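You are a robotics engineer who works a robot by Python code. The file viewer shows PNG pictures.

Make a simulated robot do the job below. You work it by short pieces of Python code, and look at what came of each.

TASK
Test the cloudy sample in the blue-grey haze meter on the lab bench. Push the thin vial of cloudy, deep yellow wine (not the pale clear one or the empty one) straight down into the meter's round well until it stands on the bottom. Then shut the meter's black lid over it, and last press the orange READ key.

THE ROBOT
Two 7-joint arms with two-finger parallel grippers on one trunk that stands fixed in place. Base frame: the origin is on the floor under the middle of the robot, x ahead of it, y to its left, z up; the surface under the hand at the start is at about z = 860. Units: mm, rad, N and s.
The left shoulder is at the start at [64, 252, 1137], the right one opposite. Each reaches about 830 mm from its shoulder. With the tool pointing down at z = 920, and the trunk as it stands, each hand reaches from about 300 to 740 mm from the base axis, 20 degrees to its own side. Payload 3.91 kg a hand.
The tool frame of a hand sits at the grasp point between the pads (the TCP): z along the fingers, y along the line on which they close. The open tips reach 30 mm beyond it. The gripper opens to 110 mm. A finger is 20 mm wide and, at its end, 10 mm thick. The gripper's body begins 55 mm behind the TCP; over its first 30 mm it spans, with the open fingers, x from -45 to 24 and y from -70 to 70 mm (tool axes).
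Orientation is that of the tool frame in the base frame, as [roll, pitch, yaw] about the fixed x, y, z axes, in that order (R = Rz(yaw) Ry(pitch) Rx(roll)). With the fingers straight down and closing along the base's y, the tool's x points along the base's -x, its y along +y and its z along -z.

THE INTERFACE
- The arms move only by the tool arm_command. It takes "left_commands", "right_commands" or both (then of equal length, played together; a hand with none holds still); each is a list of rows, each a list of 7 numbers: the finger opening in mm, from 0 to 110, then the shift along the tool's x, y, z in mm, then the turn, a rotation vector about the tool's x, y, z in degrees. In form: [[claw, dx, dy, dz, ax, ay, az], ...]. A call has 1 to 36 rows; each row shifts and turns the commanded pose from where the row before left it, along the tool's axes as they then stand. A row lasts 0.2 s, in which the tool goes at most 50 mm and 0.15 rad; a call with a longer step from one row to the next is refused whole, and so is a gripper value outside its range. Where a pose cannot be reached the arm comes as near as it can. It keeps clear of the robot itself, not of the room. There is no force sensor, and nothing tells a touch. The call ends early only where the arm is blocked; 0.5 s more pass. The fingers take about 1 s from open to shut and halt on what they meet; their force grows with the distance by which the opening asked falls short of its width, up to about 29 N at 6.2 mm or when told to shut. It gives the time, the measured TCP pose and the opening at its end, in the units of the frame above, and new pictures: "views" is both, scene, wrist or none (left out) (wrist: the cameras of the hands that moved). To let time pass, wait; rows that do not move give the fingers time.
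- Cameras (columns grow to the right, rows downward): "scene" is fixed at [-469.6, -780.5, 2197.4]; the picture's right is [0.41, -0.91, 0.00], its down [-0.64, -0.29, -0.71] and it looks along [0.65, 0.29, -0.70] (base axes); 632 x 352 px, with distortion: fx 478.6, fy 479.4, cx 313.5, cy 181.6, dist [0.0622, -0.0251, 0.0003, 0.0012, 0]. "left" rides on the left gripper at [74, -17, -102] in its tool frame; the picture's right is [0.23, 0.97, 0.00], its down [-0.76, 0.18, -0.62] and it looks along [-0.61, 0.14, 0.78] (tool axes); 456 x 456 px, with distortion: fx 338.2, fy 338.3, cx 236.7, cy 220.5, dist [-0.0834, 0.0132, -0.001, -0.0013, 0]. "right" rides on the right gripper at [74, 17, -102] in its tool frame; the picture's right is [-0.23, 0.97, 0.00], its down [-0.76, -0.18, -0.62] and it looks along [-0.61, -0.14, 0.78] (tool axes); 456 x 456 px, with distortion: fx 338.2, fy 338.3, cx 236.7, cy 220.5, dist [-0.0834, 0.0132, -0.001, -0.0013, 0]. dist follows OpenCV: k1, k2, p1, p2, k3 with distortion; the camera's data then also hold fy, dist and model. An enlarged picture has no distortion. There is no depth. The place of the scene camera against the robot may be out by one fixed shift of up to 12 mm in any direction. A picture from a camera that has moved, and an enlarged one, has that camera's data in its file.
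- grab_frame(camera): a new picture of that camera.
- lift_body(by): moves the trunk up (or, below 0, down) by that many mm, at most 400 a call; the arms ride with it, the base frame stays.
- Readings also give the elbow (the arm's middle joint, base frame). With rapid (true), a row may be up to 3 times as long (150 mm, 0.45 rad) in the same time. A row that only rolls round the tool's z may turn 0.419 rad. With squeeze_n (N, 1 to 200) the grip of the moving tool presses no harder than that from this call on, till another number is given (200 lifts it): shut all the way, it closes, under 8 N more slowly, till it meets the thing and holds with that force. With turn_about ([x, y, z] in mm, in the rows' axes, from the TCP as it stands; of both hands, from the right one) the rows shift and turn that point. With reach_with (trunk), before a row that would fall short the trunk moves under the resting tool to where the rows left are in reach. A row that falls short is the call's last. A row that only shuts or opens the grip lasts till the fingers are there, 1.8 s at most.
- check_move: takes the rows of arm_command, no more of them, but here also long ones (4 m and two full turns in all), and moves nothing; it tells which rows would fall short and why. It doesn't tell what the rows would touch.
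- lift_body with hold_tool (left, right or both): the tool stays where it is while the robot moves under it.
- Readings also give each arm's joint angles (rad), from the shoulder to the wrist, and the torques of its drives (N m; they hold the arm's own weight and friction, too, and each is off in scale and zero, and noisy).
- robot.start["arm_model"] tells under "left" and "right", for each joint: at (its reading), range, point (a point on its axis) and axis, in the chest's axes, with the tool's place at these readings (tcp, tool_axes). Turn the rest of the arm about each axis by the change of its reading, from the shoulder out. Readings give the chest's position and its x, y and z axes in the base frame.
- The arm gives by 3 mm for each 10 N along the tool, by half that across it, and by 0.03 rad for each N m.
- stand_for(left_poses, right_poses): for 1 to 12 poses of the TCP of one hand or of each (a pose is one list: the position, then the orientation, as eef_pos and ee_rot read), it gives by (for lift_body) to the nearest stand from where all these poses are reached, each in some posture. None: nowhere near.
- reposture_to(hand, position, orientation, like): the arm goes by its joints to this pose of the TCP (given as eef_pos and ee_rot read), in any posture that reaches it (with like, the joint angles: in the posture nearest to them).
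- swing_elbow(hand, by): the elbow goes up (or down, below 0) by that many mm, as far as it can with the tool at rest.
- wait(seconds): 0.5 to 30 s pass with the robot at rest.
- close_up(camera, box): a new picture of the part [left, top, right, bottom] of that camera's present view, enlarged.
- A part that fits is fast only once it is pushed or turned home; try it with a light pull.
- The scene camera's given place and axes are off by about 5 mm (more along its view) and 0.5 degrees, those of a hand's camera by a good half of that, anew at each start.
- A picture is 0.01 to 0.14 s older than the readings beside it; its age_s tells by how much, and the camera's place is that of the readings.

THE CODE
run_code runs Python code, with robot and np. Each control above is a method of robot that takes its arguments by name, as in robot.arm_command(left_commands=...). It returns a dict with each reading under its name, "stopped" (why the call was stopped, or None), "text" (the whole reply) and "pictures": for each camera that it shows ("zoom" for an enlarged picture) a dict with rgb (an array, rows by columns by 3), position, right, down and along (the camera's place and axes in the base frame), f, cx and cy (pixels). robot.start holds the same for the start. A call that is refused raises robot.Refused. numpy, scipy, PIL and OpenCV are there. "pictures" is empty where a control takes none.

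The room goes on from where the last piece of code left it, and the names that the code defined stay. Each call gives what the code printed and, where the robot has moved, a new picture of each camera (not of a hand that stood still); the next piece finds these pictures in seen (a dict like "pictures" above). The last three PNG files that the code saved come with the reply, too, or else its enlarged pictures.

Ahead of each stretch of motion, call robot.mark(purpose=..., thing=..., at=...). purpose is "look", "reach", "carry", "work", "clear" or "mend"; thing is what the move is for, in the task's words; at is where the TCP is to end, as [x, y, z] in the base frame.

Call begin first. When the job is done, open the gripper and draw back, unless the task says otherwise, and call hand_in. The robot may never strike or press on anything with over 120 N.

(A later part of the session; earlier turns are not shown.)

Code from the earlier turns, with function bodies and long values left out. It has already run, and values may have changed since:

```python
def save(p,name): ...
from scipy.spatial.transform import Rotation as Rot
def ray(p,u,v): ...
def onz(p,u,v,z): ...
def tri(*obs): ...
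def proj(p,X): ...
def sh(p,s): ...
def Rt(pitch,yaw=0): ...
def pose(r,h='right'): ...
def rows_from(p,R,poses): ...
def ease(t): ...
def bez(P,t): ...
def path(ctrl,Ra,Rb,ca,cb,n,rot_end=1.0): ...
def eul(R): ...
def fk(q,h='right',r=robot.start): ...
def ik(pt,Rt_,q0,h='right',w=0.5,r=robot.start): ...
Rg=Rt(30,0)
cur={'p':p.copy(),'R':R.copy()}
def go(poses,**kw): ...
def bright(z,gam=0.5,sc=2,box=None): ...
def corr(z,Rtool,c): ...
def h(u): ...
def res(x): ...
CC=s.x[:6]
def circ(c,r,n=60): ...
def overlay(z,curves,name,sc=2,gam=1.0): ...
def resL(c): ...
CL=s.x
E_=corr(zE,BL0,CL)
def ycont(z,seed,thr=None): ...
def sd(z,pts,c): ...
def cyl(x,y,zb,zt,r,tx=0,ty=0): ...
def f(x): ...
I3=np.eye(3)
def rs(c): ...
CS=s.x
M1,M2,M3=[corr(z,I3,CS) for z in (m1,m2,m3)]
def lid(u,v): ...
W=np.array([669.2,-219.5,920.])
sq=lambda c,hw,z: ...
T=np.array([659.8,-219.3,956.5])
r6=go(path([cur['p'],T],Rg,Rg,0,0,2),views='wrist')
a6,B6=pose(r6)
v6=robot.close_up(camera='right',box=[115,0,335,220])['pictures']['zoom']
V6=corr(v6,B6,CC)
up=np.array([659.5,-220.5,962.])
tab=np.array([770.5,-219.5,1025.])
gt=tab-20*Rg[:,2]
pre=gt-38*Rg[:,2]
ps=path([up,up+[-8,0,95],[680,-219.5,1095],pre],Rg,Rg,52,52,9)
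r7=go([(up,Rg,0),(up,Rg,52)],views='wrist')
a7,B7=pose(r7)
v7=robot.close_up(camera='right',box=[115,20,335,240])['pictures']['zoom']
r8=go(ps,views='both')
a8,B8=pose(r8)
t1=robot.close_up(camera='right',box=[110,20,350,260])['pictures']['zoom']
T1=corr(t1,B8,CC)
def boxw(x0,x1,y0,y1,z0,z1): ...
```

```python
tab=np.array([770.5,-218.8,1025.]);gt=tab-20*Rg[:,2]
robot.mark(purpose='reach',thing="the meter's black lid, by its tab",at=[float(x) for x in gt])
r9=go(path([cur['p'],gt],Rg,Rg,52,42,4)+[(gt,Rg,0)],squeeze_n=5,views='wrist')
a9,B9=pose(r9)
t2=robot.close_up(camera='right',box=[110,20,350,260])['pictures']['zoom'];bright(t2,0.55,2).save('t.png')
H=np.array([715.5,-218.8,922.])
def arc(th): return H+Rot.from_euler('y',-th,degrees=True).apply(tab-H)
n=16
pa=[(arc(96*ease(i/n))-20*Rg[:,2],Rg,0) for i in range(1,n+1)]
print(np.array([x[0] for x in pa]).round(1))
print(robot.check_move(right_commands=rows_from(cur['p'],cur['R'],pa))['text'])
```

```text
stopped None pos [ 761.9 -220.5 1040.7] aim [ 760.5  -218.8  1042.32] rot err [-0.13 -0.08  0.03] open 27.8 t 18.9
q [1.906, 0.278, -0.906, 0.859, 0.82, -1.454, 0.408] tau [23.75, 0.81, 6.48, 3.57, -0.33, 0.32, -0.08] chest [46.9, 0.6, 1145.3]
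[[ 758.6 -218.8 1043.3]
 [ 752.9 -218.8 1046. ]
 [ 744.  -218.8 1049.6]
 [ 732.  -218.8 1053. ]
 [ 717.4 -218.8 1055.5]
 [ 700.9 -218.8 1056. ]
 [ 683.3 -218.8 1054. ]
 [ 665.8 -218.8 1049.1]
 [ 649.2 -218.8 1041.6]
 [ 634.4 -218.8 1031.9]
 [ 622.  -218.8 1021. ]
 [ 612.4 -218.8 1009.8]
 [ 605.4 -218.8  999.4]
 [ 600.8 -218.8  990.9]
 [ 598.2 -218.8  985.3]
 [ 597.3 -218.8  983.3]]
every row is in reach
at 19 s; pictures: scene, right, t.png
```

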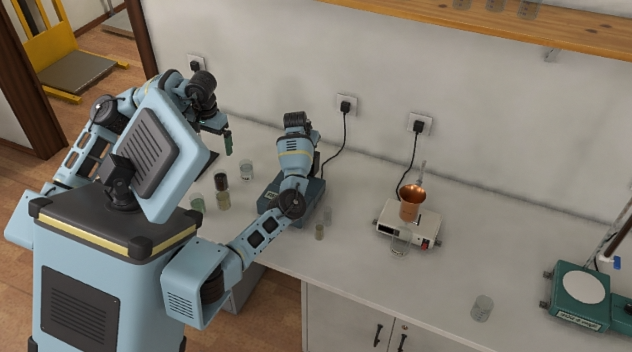

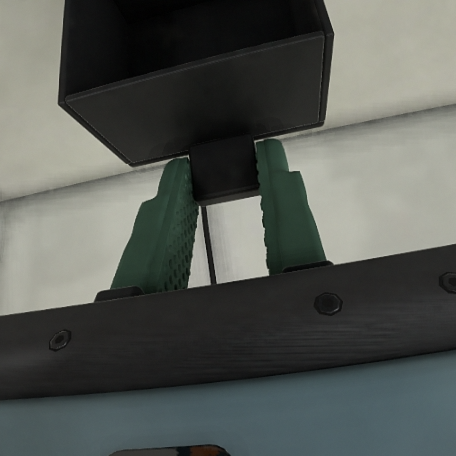

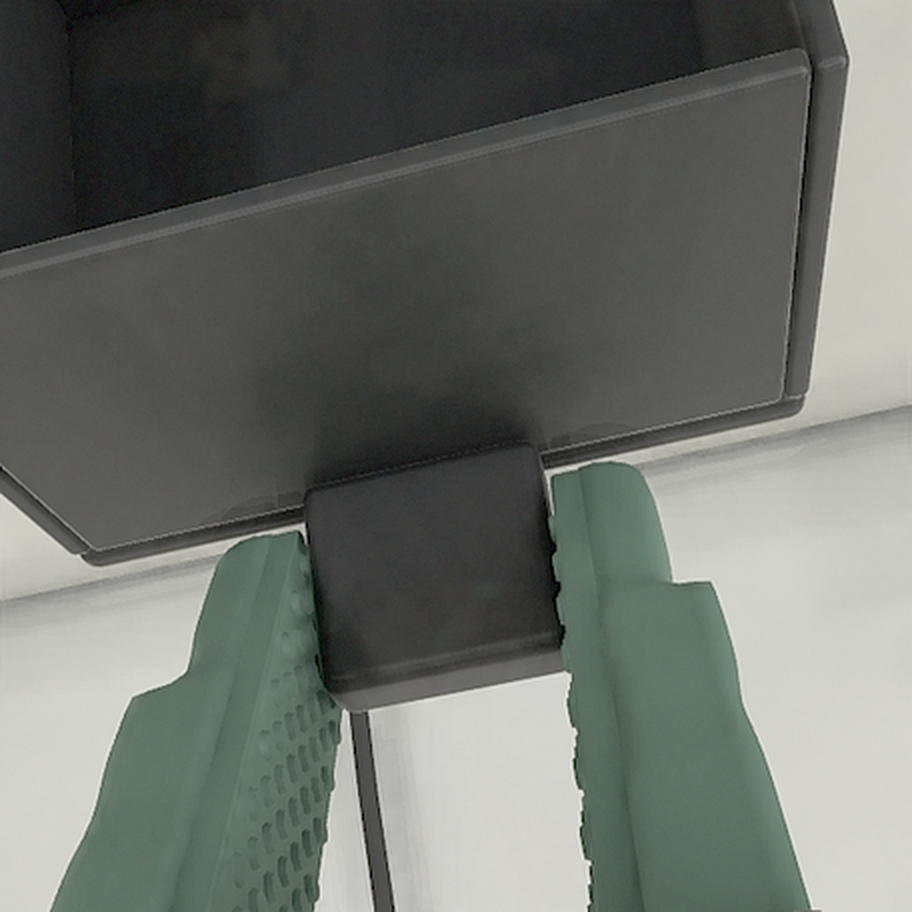

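```python
robot.mark(purpose='work',thing="shut the meter's black lid",at=[float(x) for x in pa[-1][0]])
r10=go(pa,views='both')
a10,B10=pose(r10)
t3=robot.close_up(camera='right',box=[70,0,390,320])['pictures']['zoom'];bright(t3,0.55,2).save('t.png')
lv=robot.close_up(camera='left',box=[0,110,170,280])['pictures']['zoom'];bright(lv,0.6,2).save('lv.png')
sv=robot.close_up(camera='scene',box=[250,140,350,235])['pictures']['zoom'];bright(sv,0.7,1.5).save('sv.png')
```

```text
stopped None pos [ 598.2 -219.7  984.9] aim [ 597.32 -218.8   983.25] rot err [ 0.08 -0.42  0.08] open 27.9 t 22.3
q [1.557, 0.653, -0.881, 1.822, 0.834, -1.681, 0.848] tau [13.54, 1.58, 6.77, 2.51, 0.71, -0.15, -0.08] chest [44.9, 0.6, 1146.7]
at 22 s; pictures: scene, right, t.png, lv.png, sv.png
```

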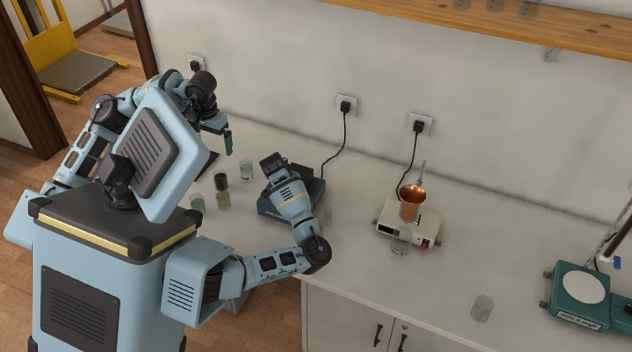

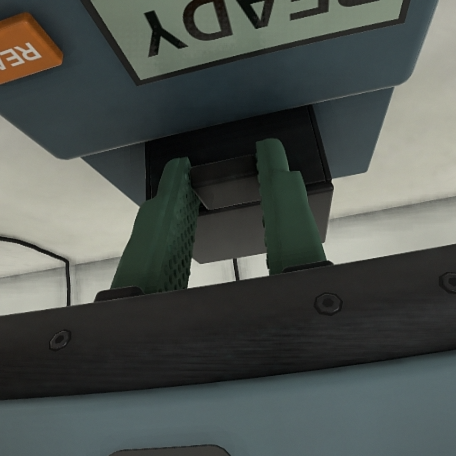

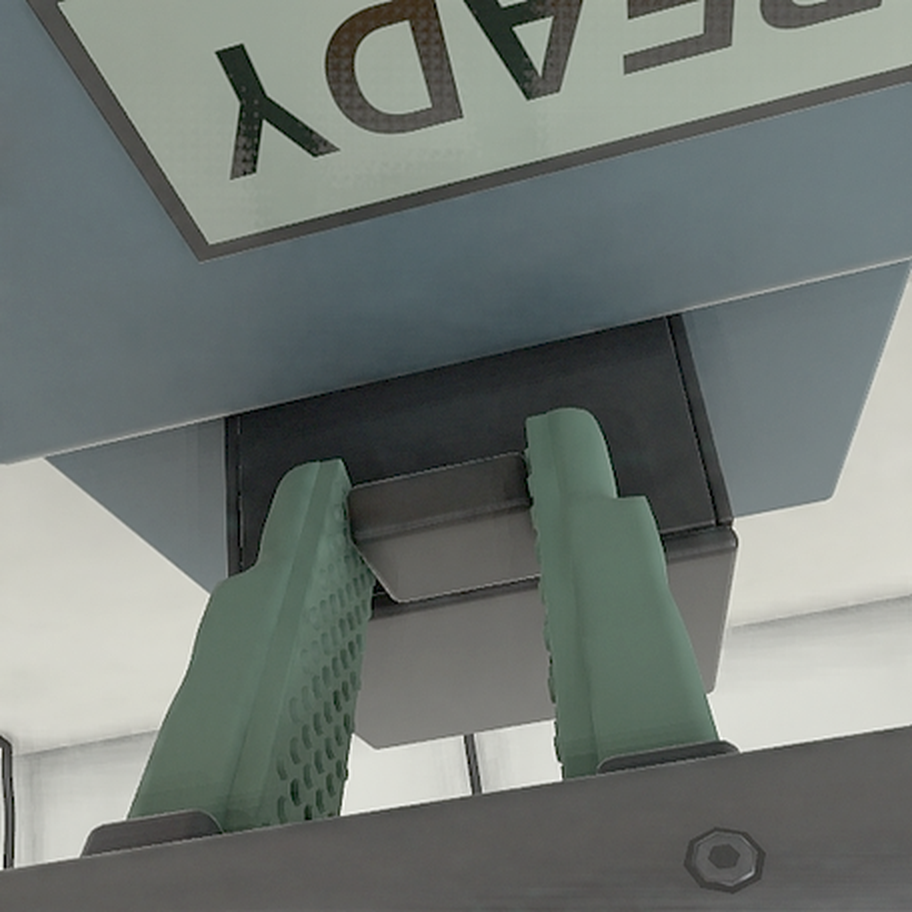

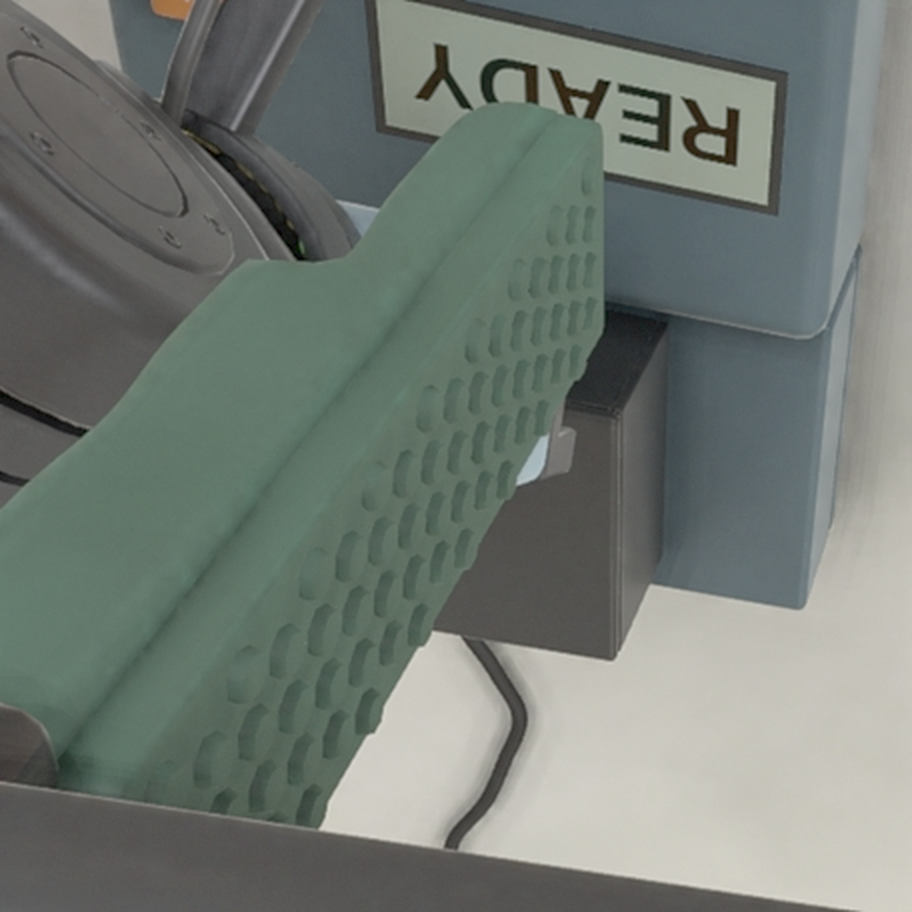

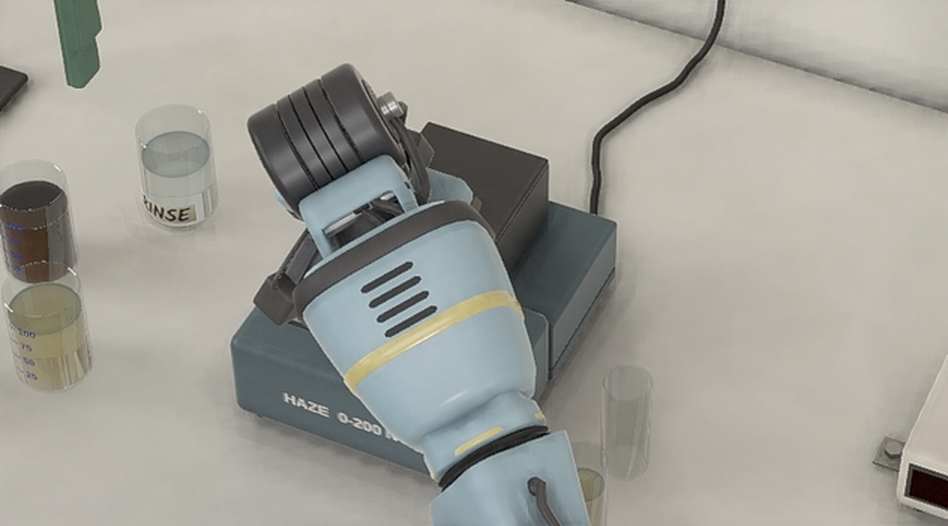

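```python
T3=corr(t3,B10,CC);LV=corr(lv,pose(r10,'left')[1],CL);SV=corr(sv,I3,CS)
print('roof front-left',tri((T3,h(737),h(537)),(LV,h(618),h(414))))
print('roof rear-left',tri((T3,h(712),h(692)),(LV,h(616),h(658))),tri((SV,428/1.5,122/1.5),(LV,h(616),h(658))))
def ony(p,u,v,y):
    o,d=ray(p,u,v);return o+d*(y-o[1])/d[1]
print('rim',ony(LV,h(667),h(322),-175.5),ony(LV,h(662),h(560),-175.5),'roof',ony(LV,h(620),h(414),-175.5),ony(LV,h(617),h(658),-175.5))
k1=robot.close_up(camera='right',box=[0,0,110,110])['pictures']['zoom'];bright(k1,0.8,2).save('k.png')
print('key',[onz(E_,u,v,941.5) for u,v in ((116,196),(223,216),(227,269),(125,251))])
print('key scene',[onz(M2,u,v,941.5) for u,v in ((273,123),(317,138),(306,155),(262,141))])
```

```text
roof front-left (array([ 624. , -176.4,  973.9]), [1.2, 1.2])
roof rear-left (array([ 709.6, -176.5,  974.9]), [0.7, 0.7]) (array([ 710. , -177.2,  975.3]), [0.2, 0.2])
rim [ 619.22 -175.5   934.55] [ 705.99 -175.5   932.72] roof [ 620.96 -175.5   979.02] [ 705.15 -175.5   980.  ]
key [array([ 538.67, -294.14,  941.5 ]), array([ 537.4 , -261.73,  941.5 ]), array([ 555.3 , -262.37,  941.5 ]), array([ 556.75, -294.14,  941.5 ])]
key scene [array([ 556.95, -261.99,  941.5 ]), array([ 556.93, -293.61,  941.5 ]), array([ 540.66, -293.4 ,  941.5 ]), array([ 539.81, -262.36,  941.5 ])]
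at 22 s; pictures: k.png
```

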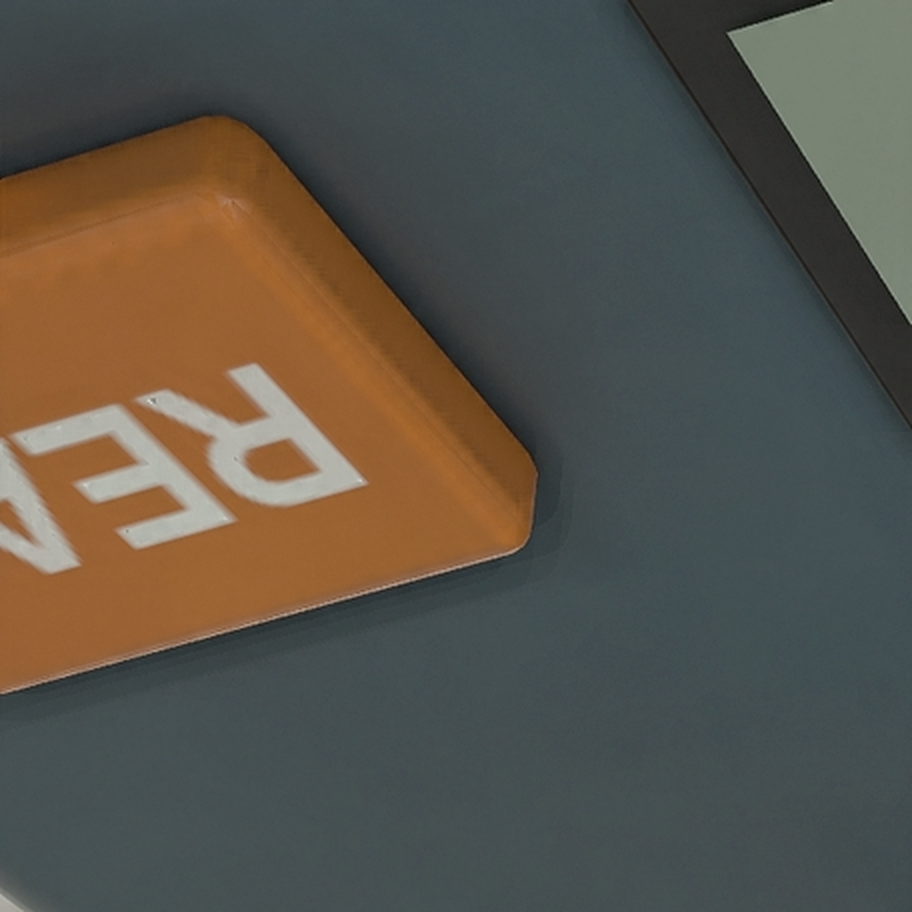

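```python
K1=corr(k1,B10,CC)
print(tri((K1,h(526),h(548)),(E_,227,269)),tri((K1,h(526),h(548)),(M2,273,123)),tri((K1,h(235),h(207)),(M2,262,141)))
key=np.array([547.8,-278,941.5]);off=Rg@np.array([9,0,29.6])
kp=key-off
robot.mark(purpose='clear',thing="the meter's black lid",at=[float(x) for x in cur['p']])
r11=go([(cur['p'],Rg,44)],squeeze_n=25)
robot.mark(purpose='reach',thing='orange READ key',at=[float(x) for x in kp+[0,0,14]])
ps=path([cur['p'],cur['p']+[-48,0,28],[545,-235,1008],kp+[0,0,36],kp+[0,0,14]],Rg,Rg,44,44,8)
ps=[(a,B,c) for (a,B,_),c in zip(ps,[44,44,44,33,22,11,0,0])]
print(np.array([np.r_[x[0],x[2]] for x in ps]).round())
r12=go(ps,views='both')
a12,B12=pose(r12)
k2=robot.close_up(camera='right',box=[110,40,350,280])['pictures']['zoom']
overlay(corr(k2,B12,CC),boxw(538.8,556.8,-294,-262,937,941.5)+[np.array([a12+off+[0,dy,dz] for dy,dz in ((-10,0),(10,0),(10,-14),(-10,-14),(-10,0))])],'k.png',gam=0.8)
```

```text
(array([ 555.3, -261.6,  942.2]), [0.5, 0.5]) (array([ 556.7, -261.9,  941.2]), [0.4, 0.4]) (array([ 540.4, -262. ,  940.5]), [0.2, 0.2])
stopped None pos [ 598.1 -219.9  983.4] aim [ 597.32 -218.8   983.25] rot err [ 0.16 -0.14 -0.08] open 43.9 t 23.0
q [1.555, 0.649, -0.885, 1.82, 0.833, -1.684, 0.85] tau [18.14, 1.23, 9.15, 2.59, -0.29, 0.24, -0.15] chest [44.8, 0.6, 1146.5]
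[[ 593. -219.  986.   44.]
 [ 583. -220.  992.   44.]
 [ 567. -223.  999.   44.]
 [ 553. -235. 1005.   33.]
 [ 545. -253. 1005.   22.]
 [ 542. -269.  999.   11.]
 [ 541. -277.  990.    0.]
 [ 541. -278.  986.    0.]]
stopped None pos [ 541.4 -278.9  984.2] aim [ 540.79 -278.    985.63] rot err [-0.05 -0.08  0.08] open 0.0 t 25.0
q [1.433, 0.88, -0.768, 2.054, 0.932, -1.681, 0.857] tau [14.99, 3.96, 8.84, 2.7, -0.51, 0.32, -0.05] chest [45.0, 0.6, 1146.6]
at 25 s; pictures: scene, right, k.png
```

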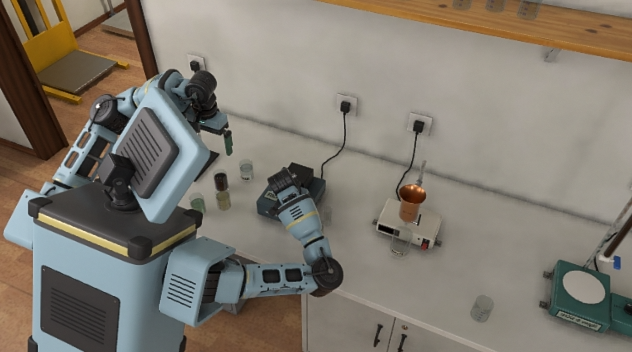

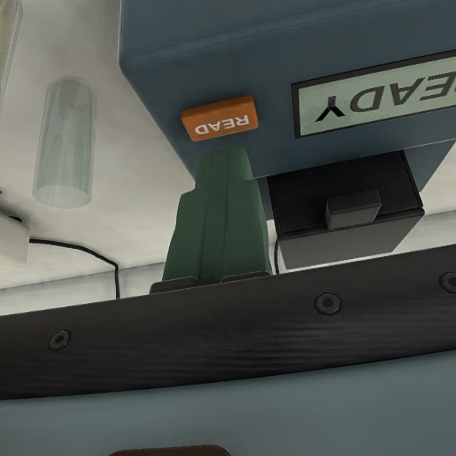

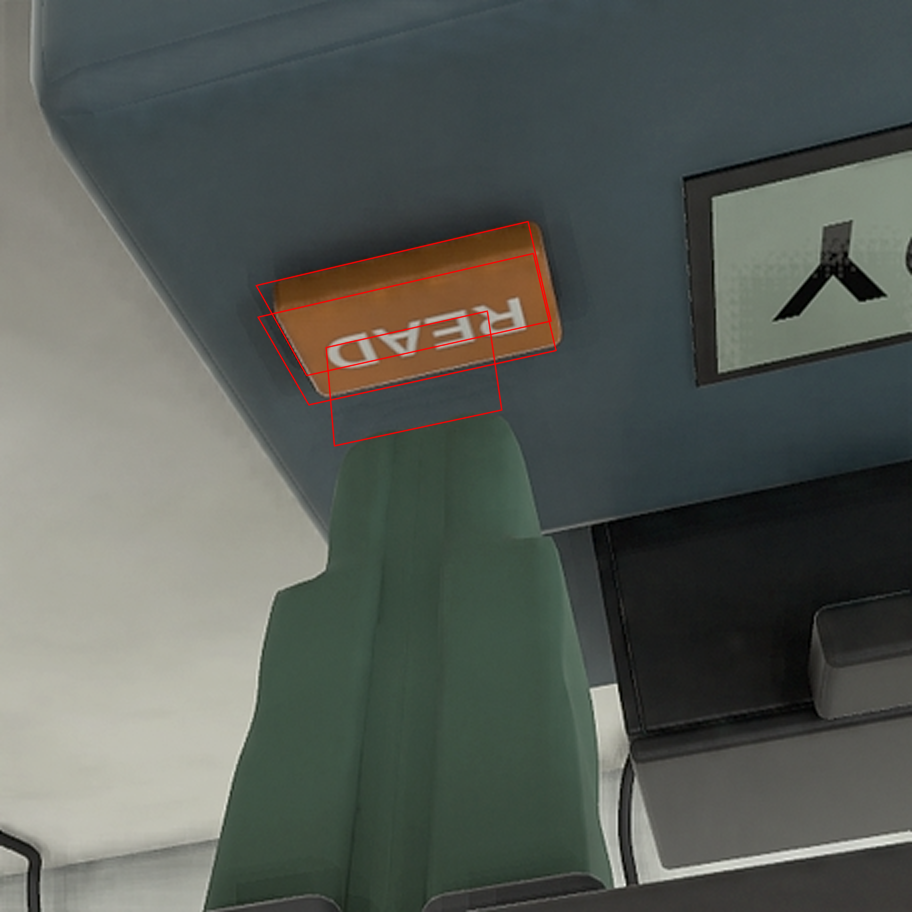

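```python
kd=kp+[0,1,-5.5]
robot.mark(purpose='work',thing='press the orange READ key',at=[float(x) for x in kd])
r13=go(path([cur['p'],kd],Rg,Rg,0,0,5),views='wrist')
k3=robot.close_up(camera='right',box=[150,40,450,280])['pictures']['zoom'];bright(k3,0.8,2).save('k.png')
```

```text
stopped None pos [ 540.2 -278.   967.8] aim [ 540.79 -277.    966.13] rot err [-0.05 -0.31  0.18] open 0.0 t 26.1
q [1.393, 0.887, -0.778, 2.056, 0.899, -1.642, 0.859] tau [12.21, 4.22, 7.18, 2.22, -0.07, 0.15, -0.02] chest [44.7, 0.7, 1146.6]
at 26 s; pictures: scene, right, k.png
```

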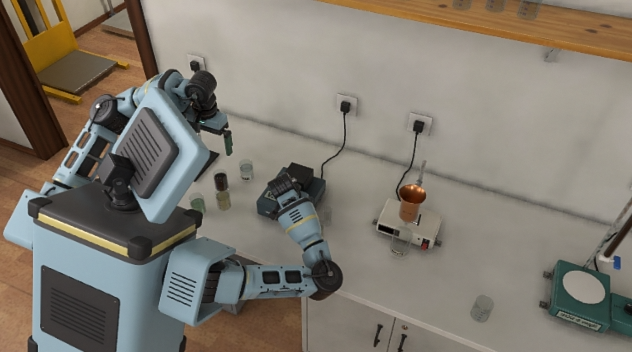

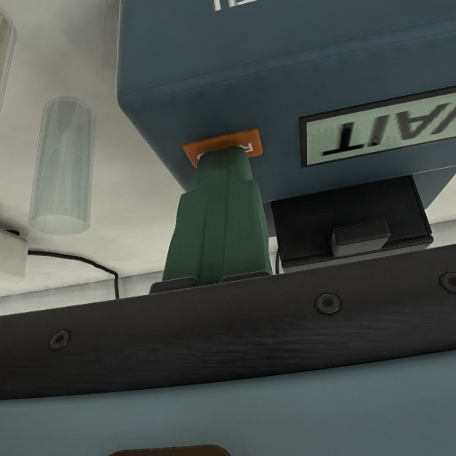

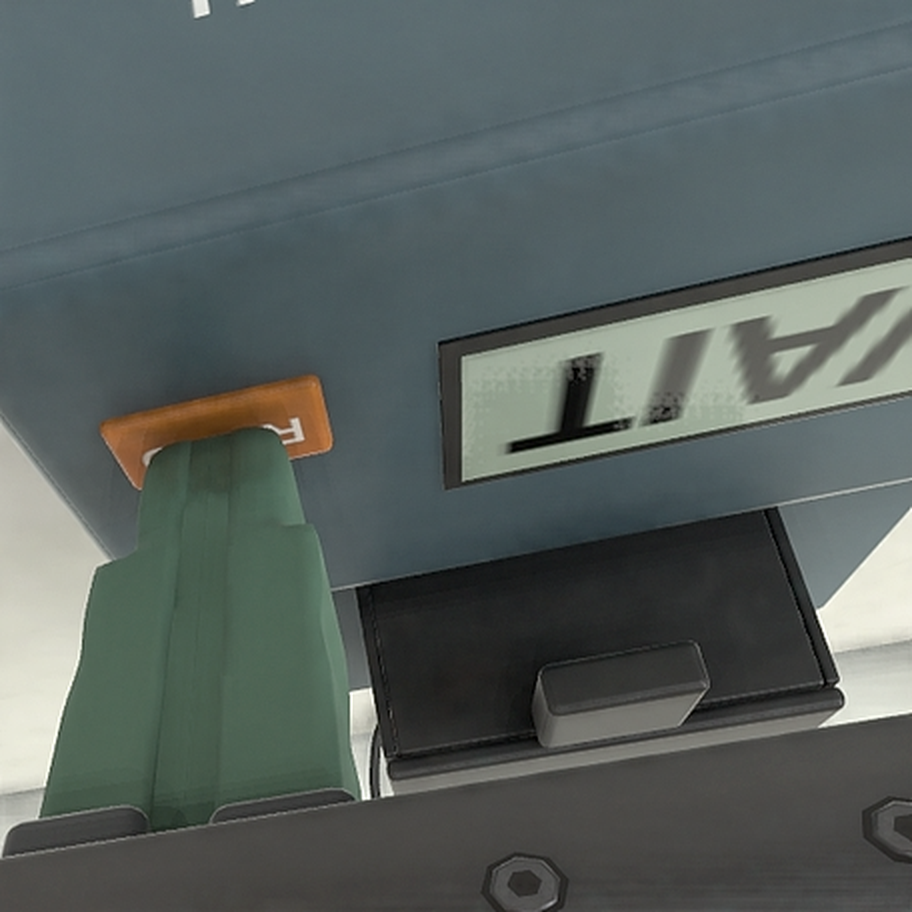

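```python
end=np.array([480,-330,1090.])
ps=path([cur['p'],cur['p']+[0,0,80],end],Rg,Rg,0,0,7)
ps=[(a,B,c) for (a,B,_),c in zip(ps,[0,0,25,55,85,110,110])]
chk=robot.check_move(right_commands=rows_from(cur['p'],cur['R'],ps))['text'];print(chk)
if 'every row' in chk:
    robot.mark(purpose='clear',thing='orange READ key',at=[float(x) for x in end])
    r14=go(ps,views='both')
    lv=robot.close_up(camera='left',box=[0,50,220,270])['pictures']['zoom']
    sv=robot.close_up(camera='scene',box=[180,130,450,285])['pictures']['zoom']
```

```text
every row is in reach
stopped None pos [ 479.5 -329.3 1090. ] aim [ 480. -330. 1090.] rot err [ 0.27  0.03 -0.08] open 109.8 t 27.9
q [1.599, 1.086, -0.641, 2.178, 1.258, -1.817, 0.855] tau [13.4, 2.97, 8.39, 0.01, -0.41, 0.24, -0.07] chest [45.2, 0.8, 1147.2]
at 28 s; pictures: scene, right, 093_zoom.png, 094_zoom.png
```

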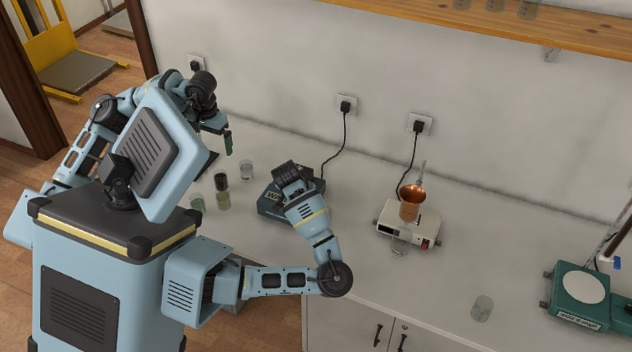

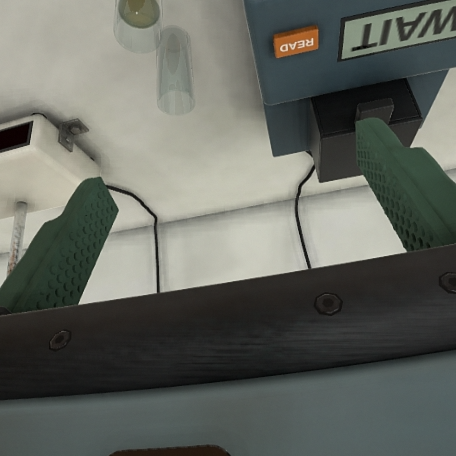

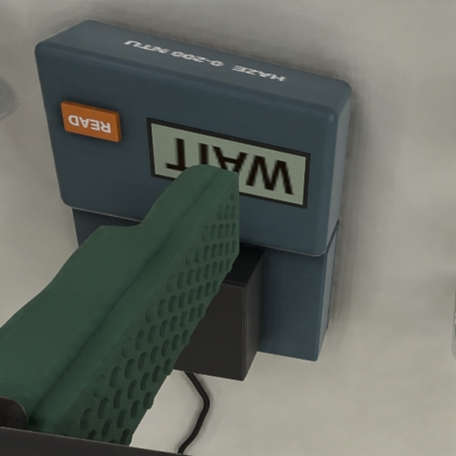

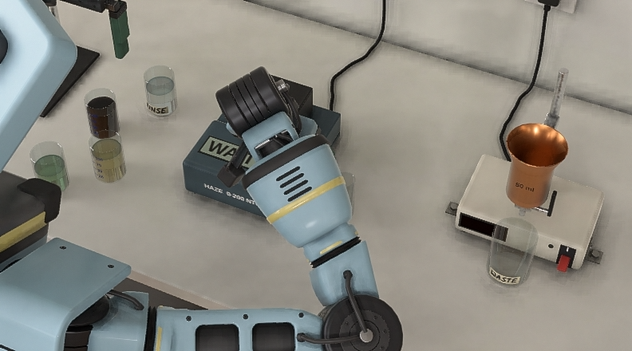

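```python
robot.wait(seconds=4)
lv=robot.close_up(camera='left',box=[0,50,220,270])['pictures']['zoom']
rv=robot.close_up(camera='right',box=[240,0,456,216])['pictures']['zoom']
```

```text
at 32 s; pictures: scene, 097_zoom.png, 098_zoom.png
```

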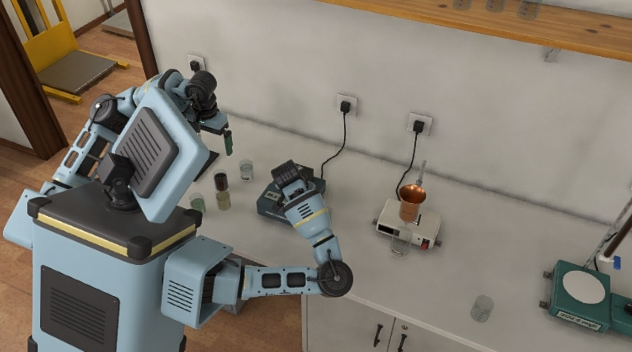

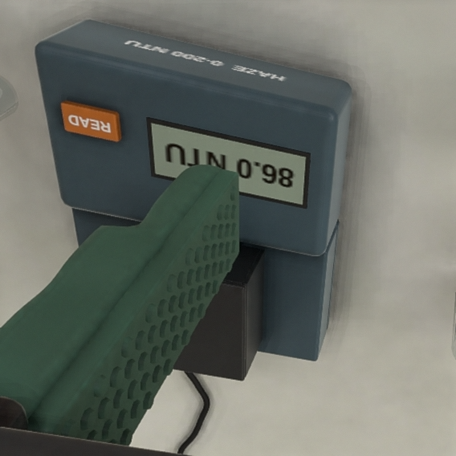

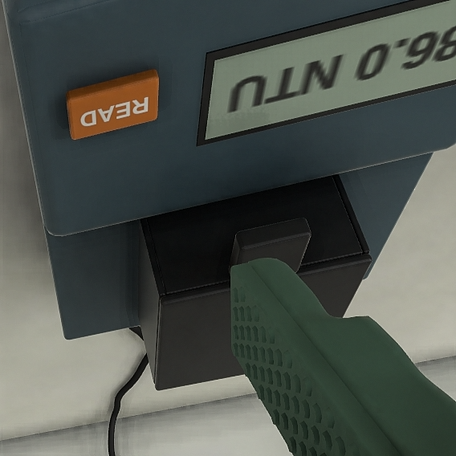

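Request:
hand_in()

```text
Handed in.
```

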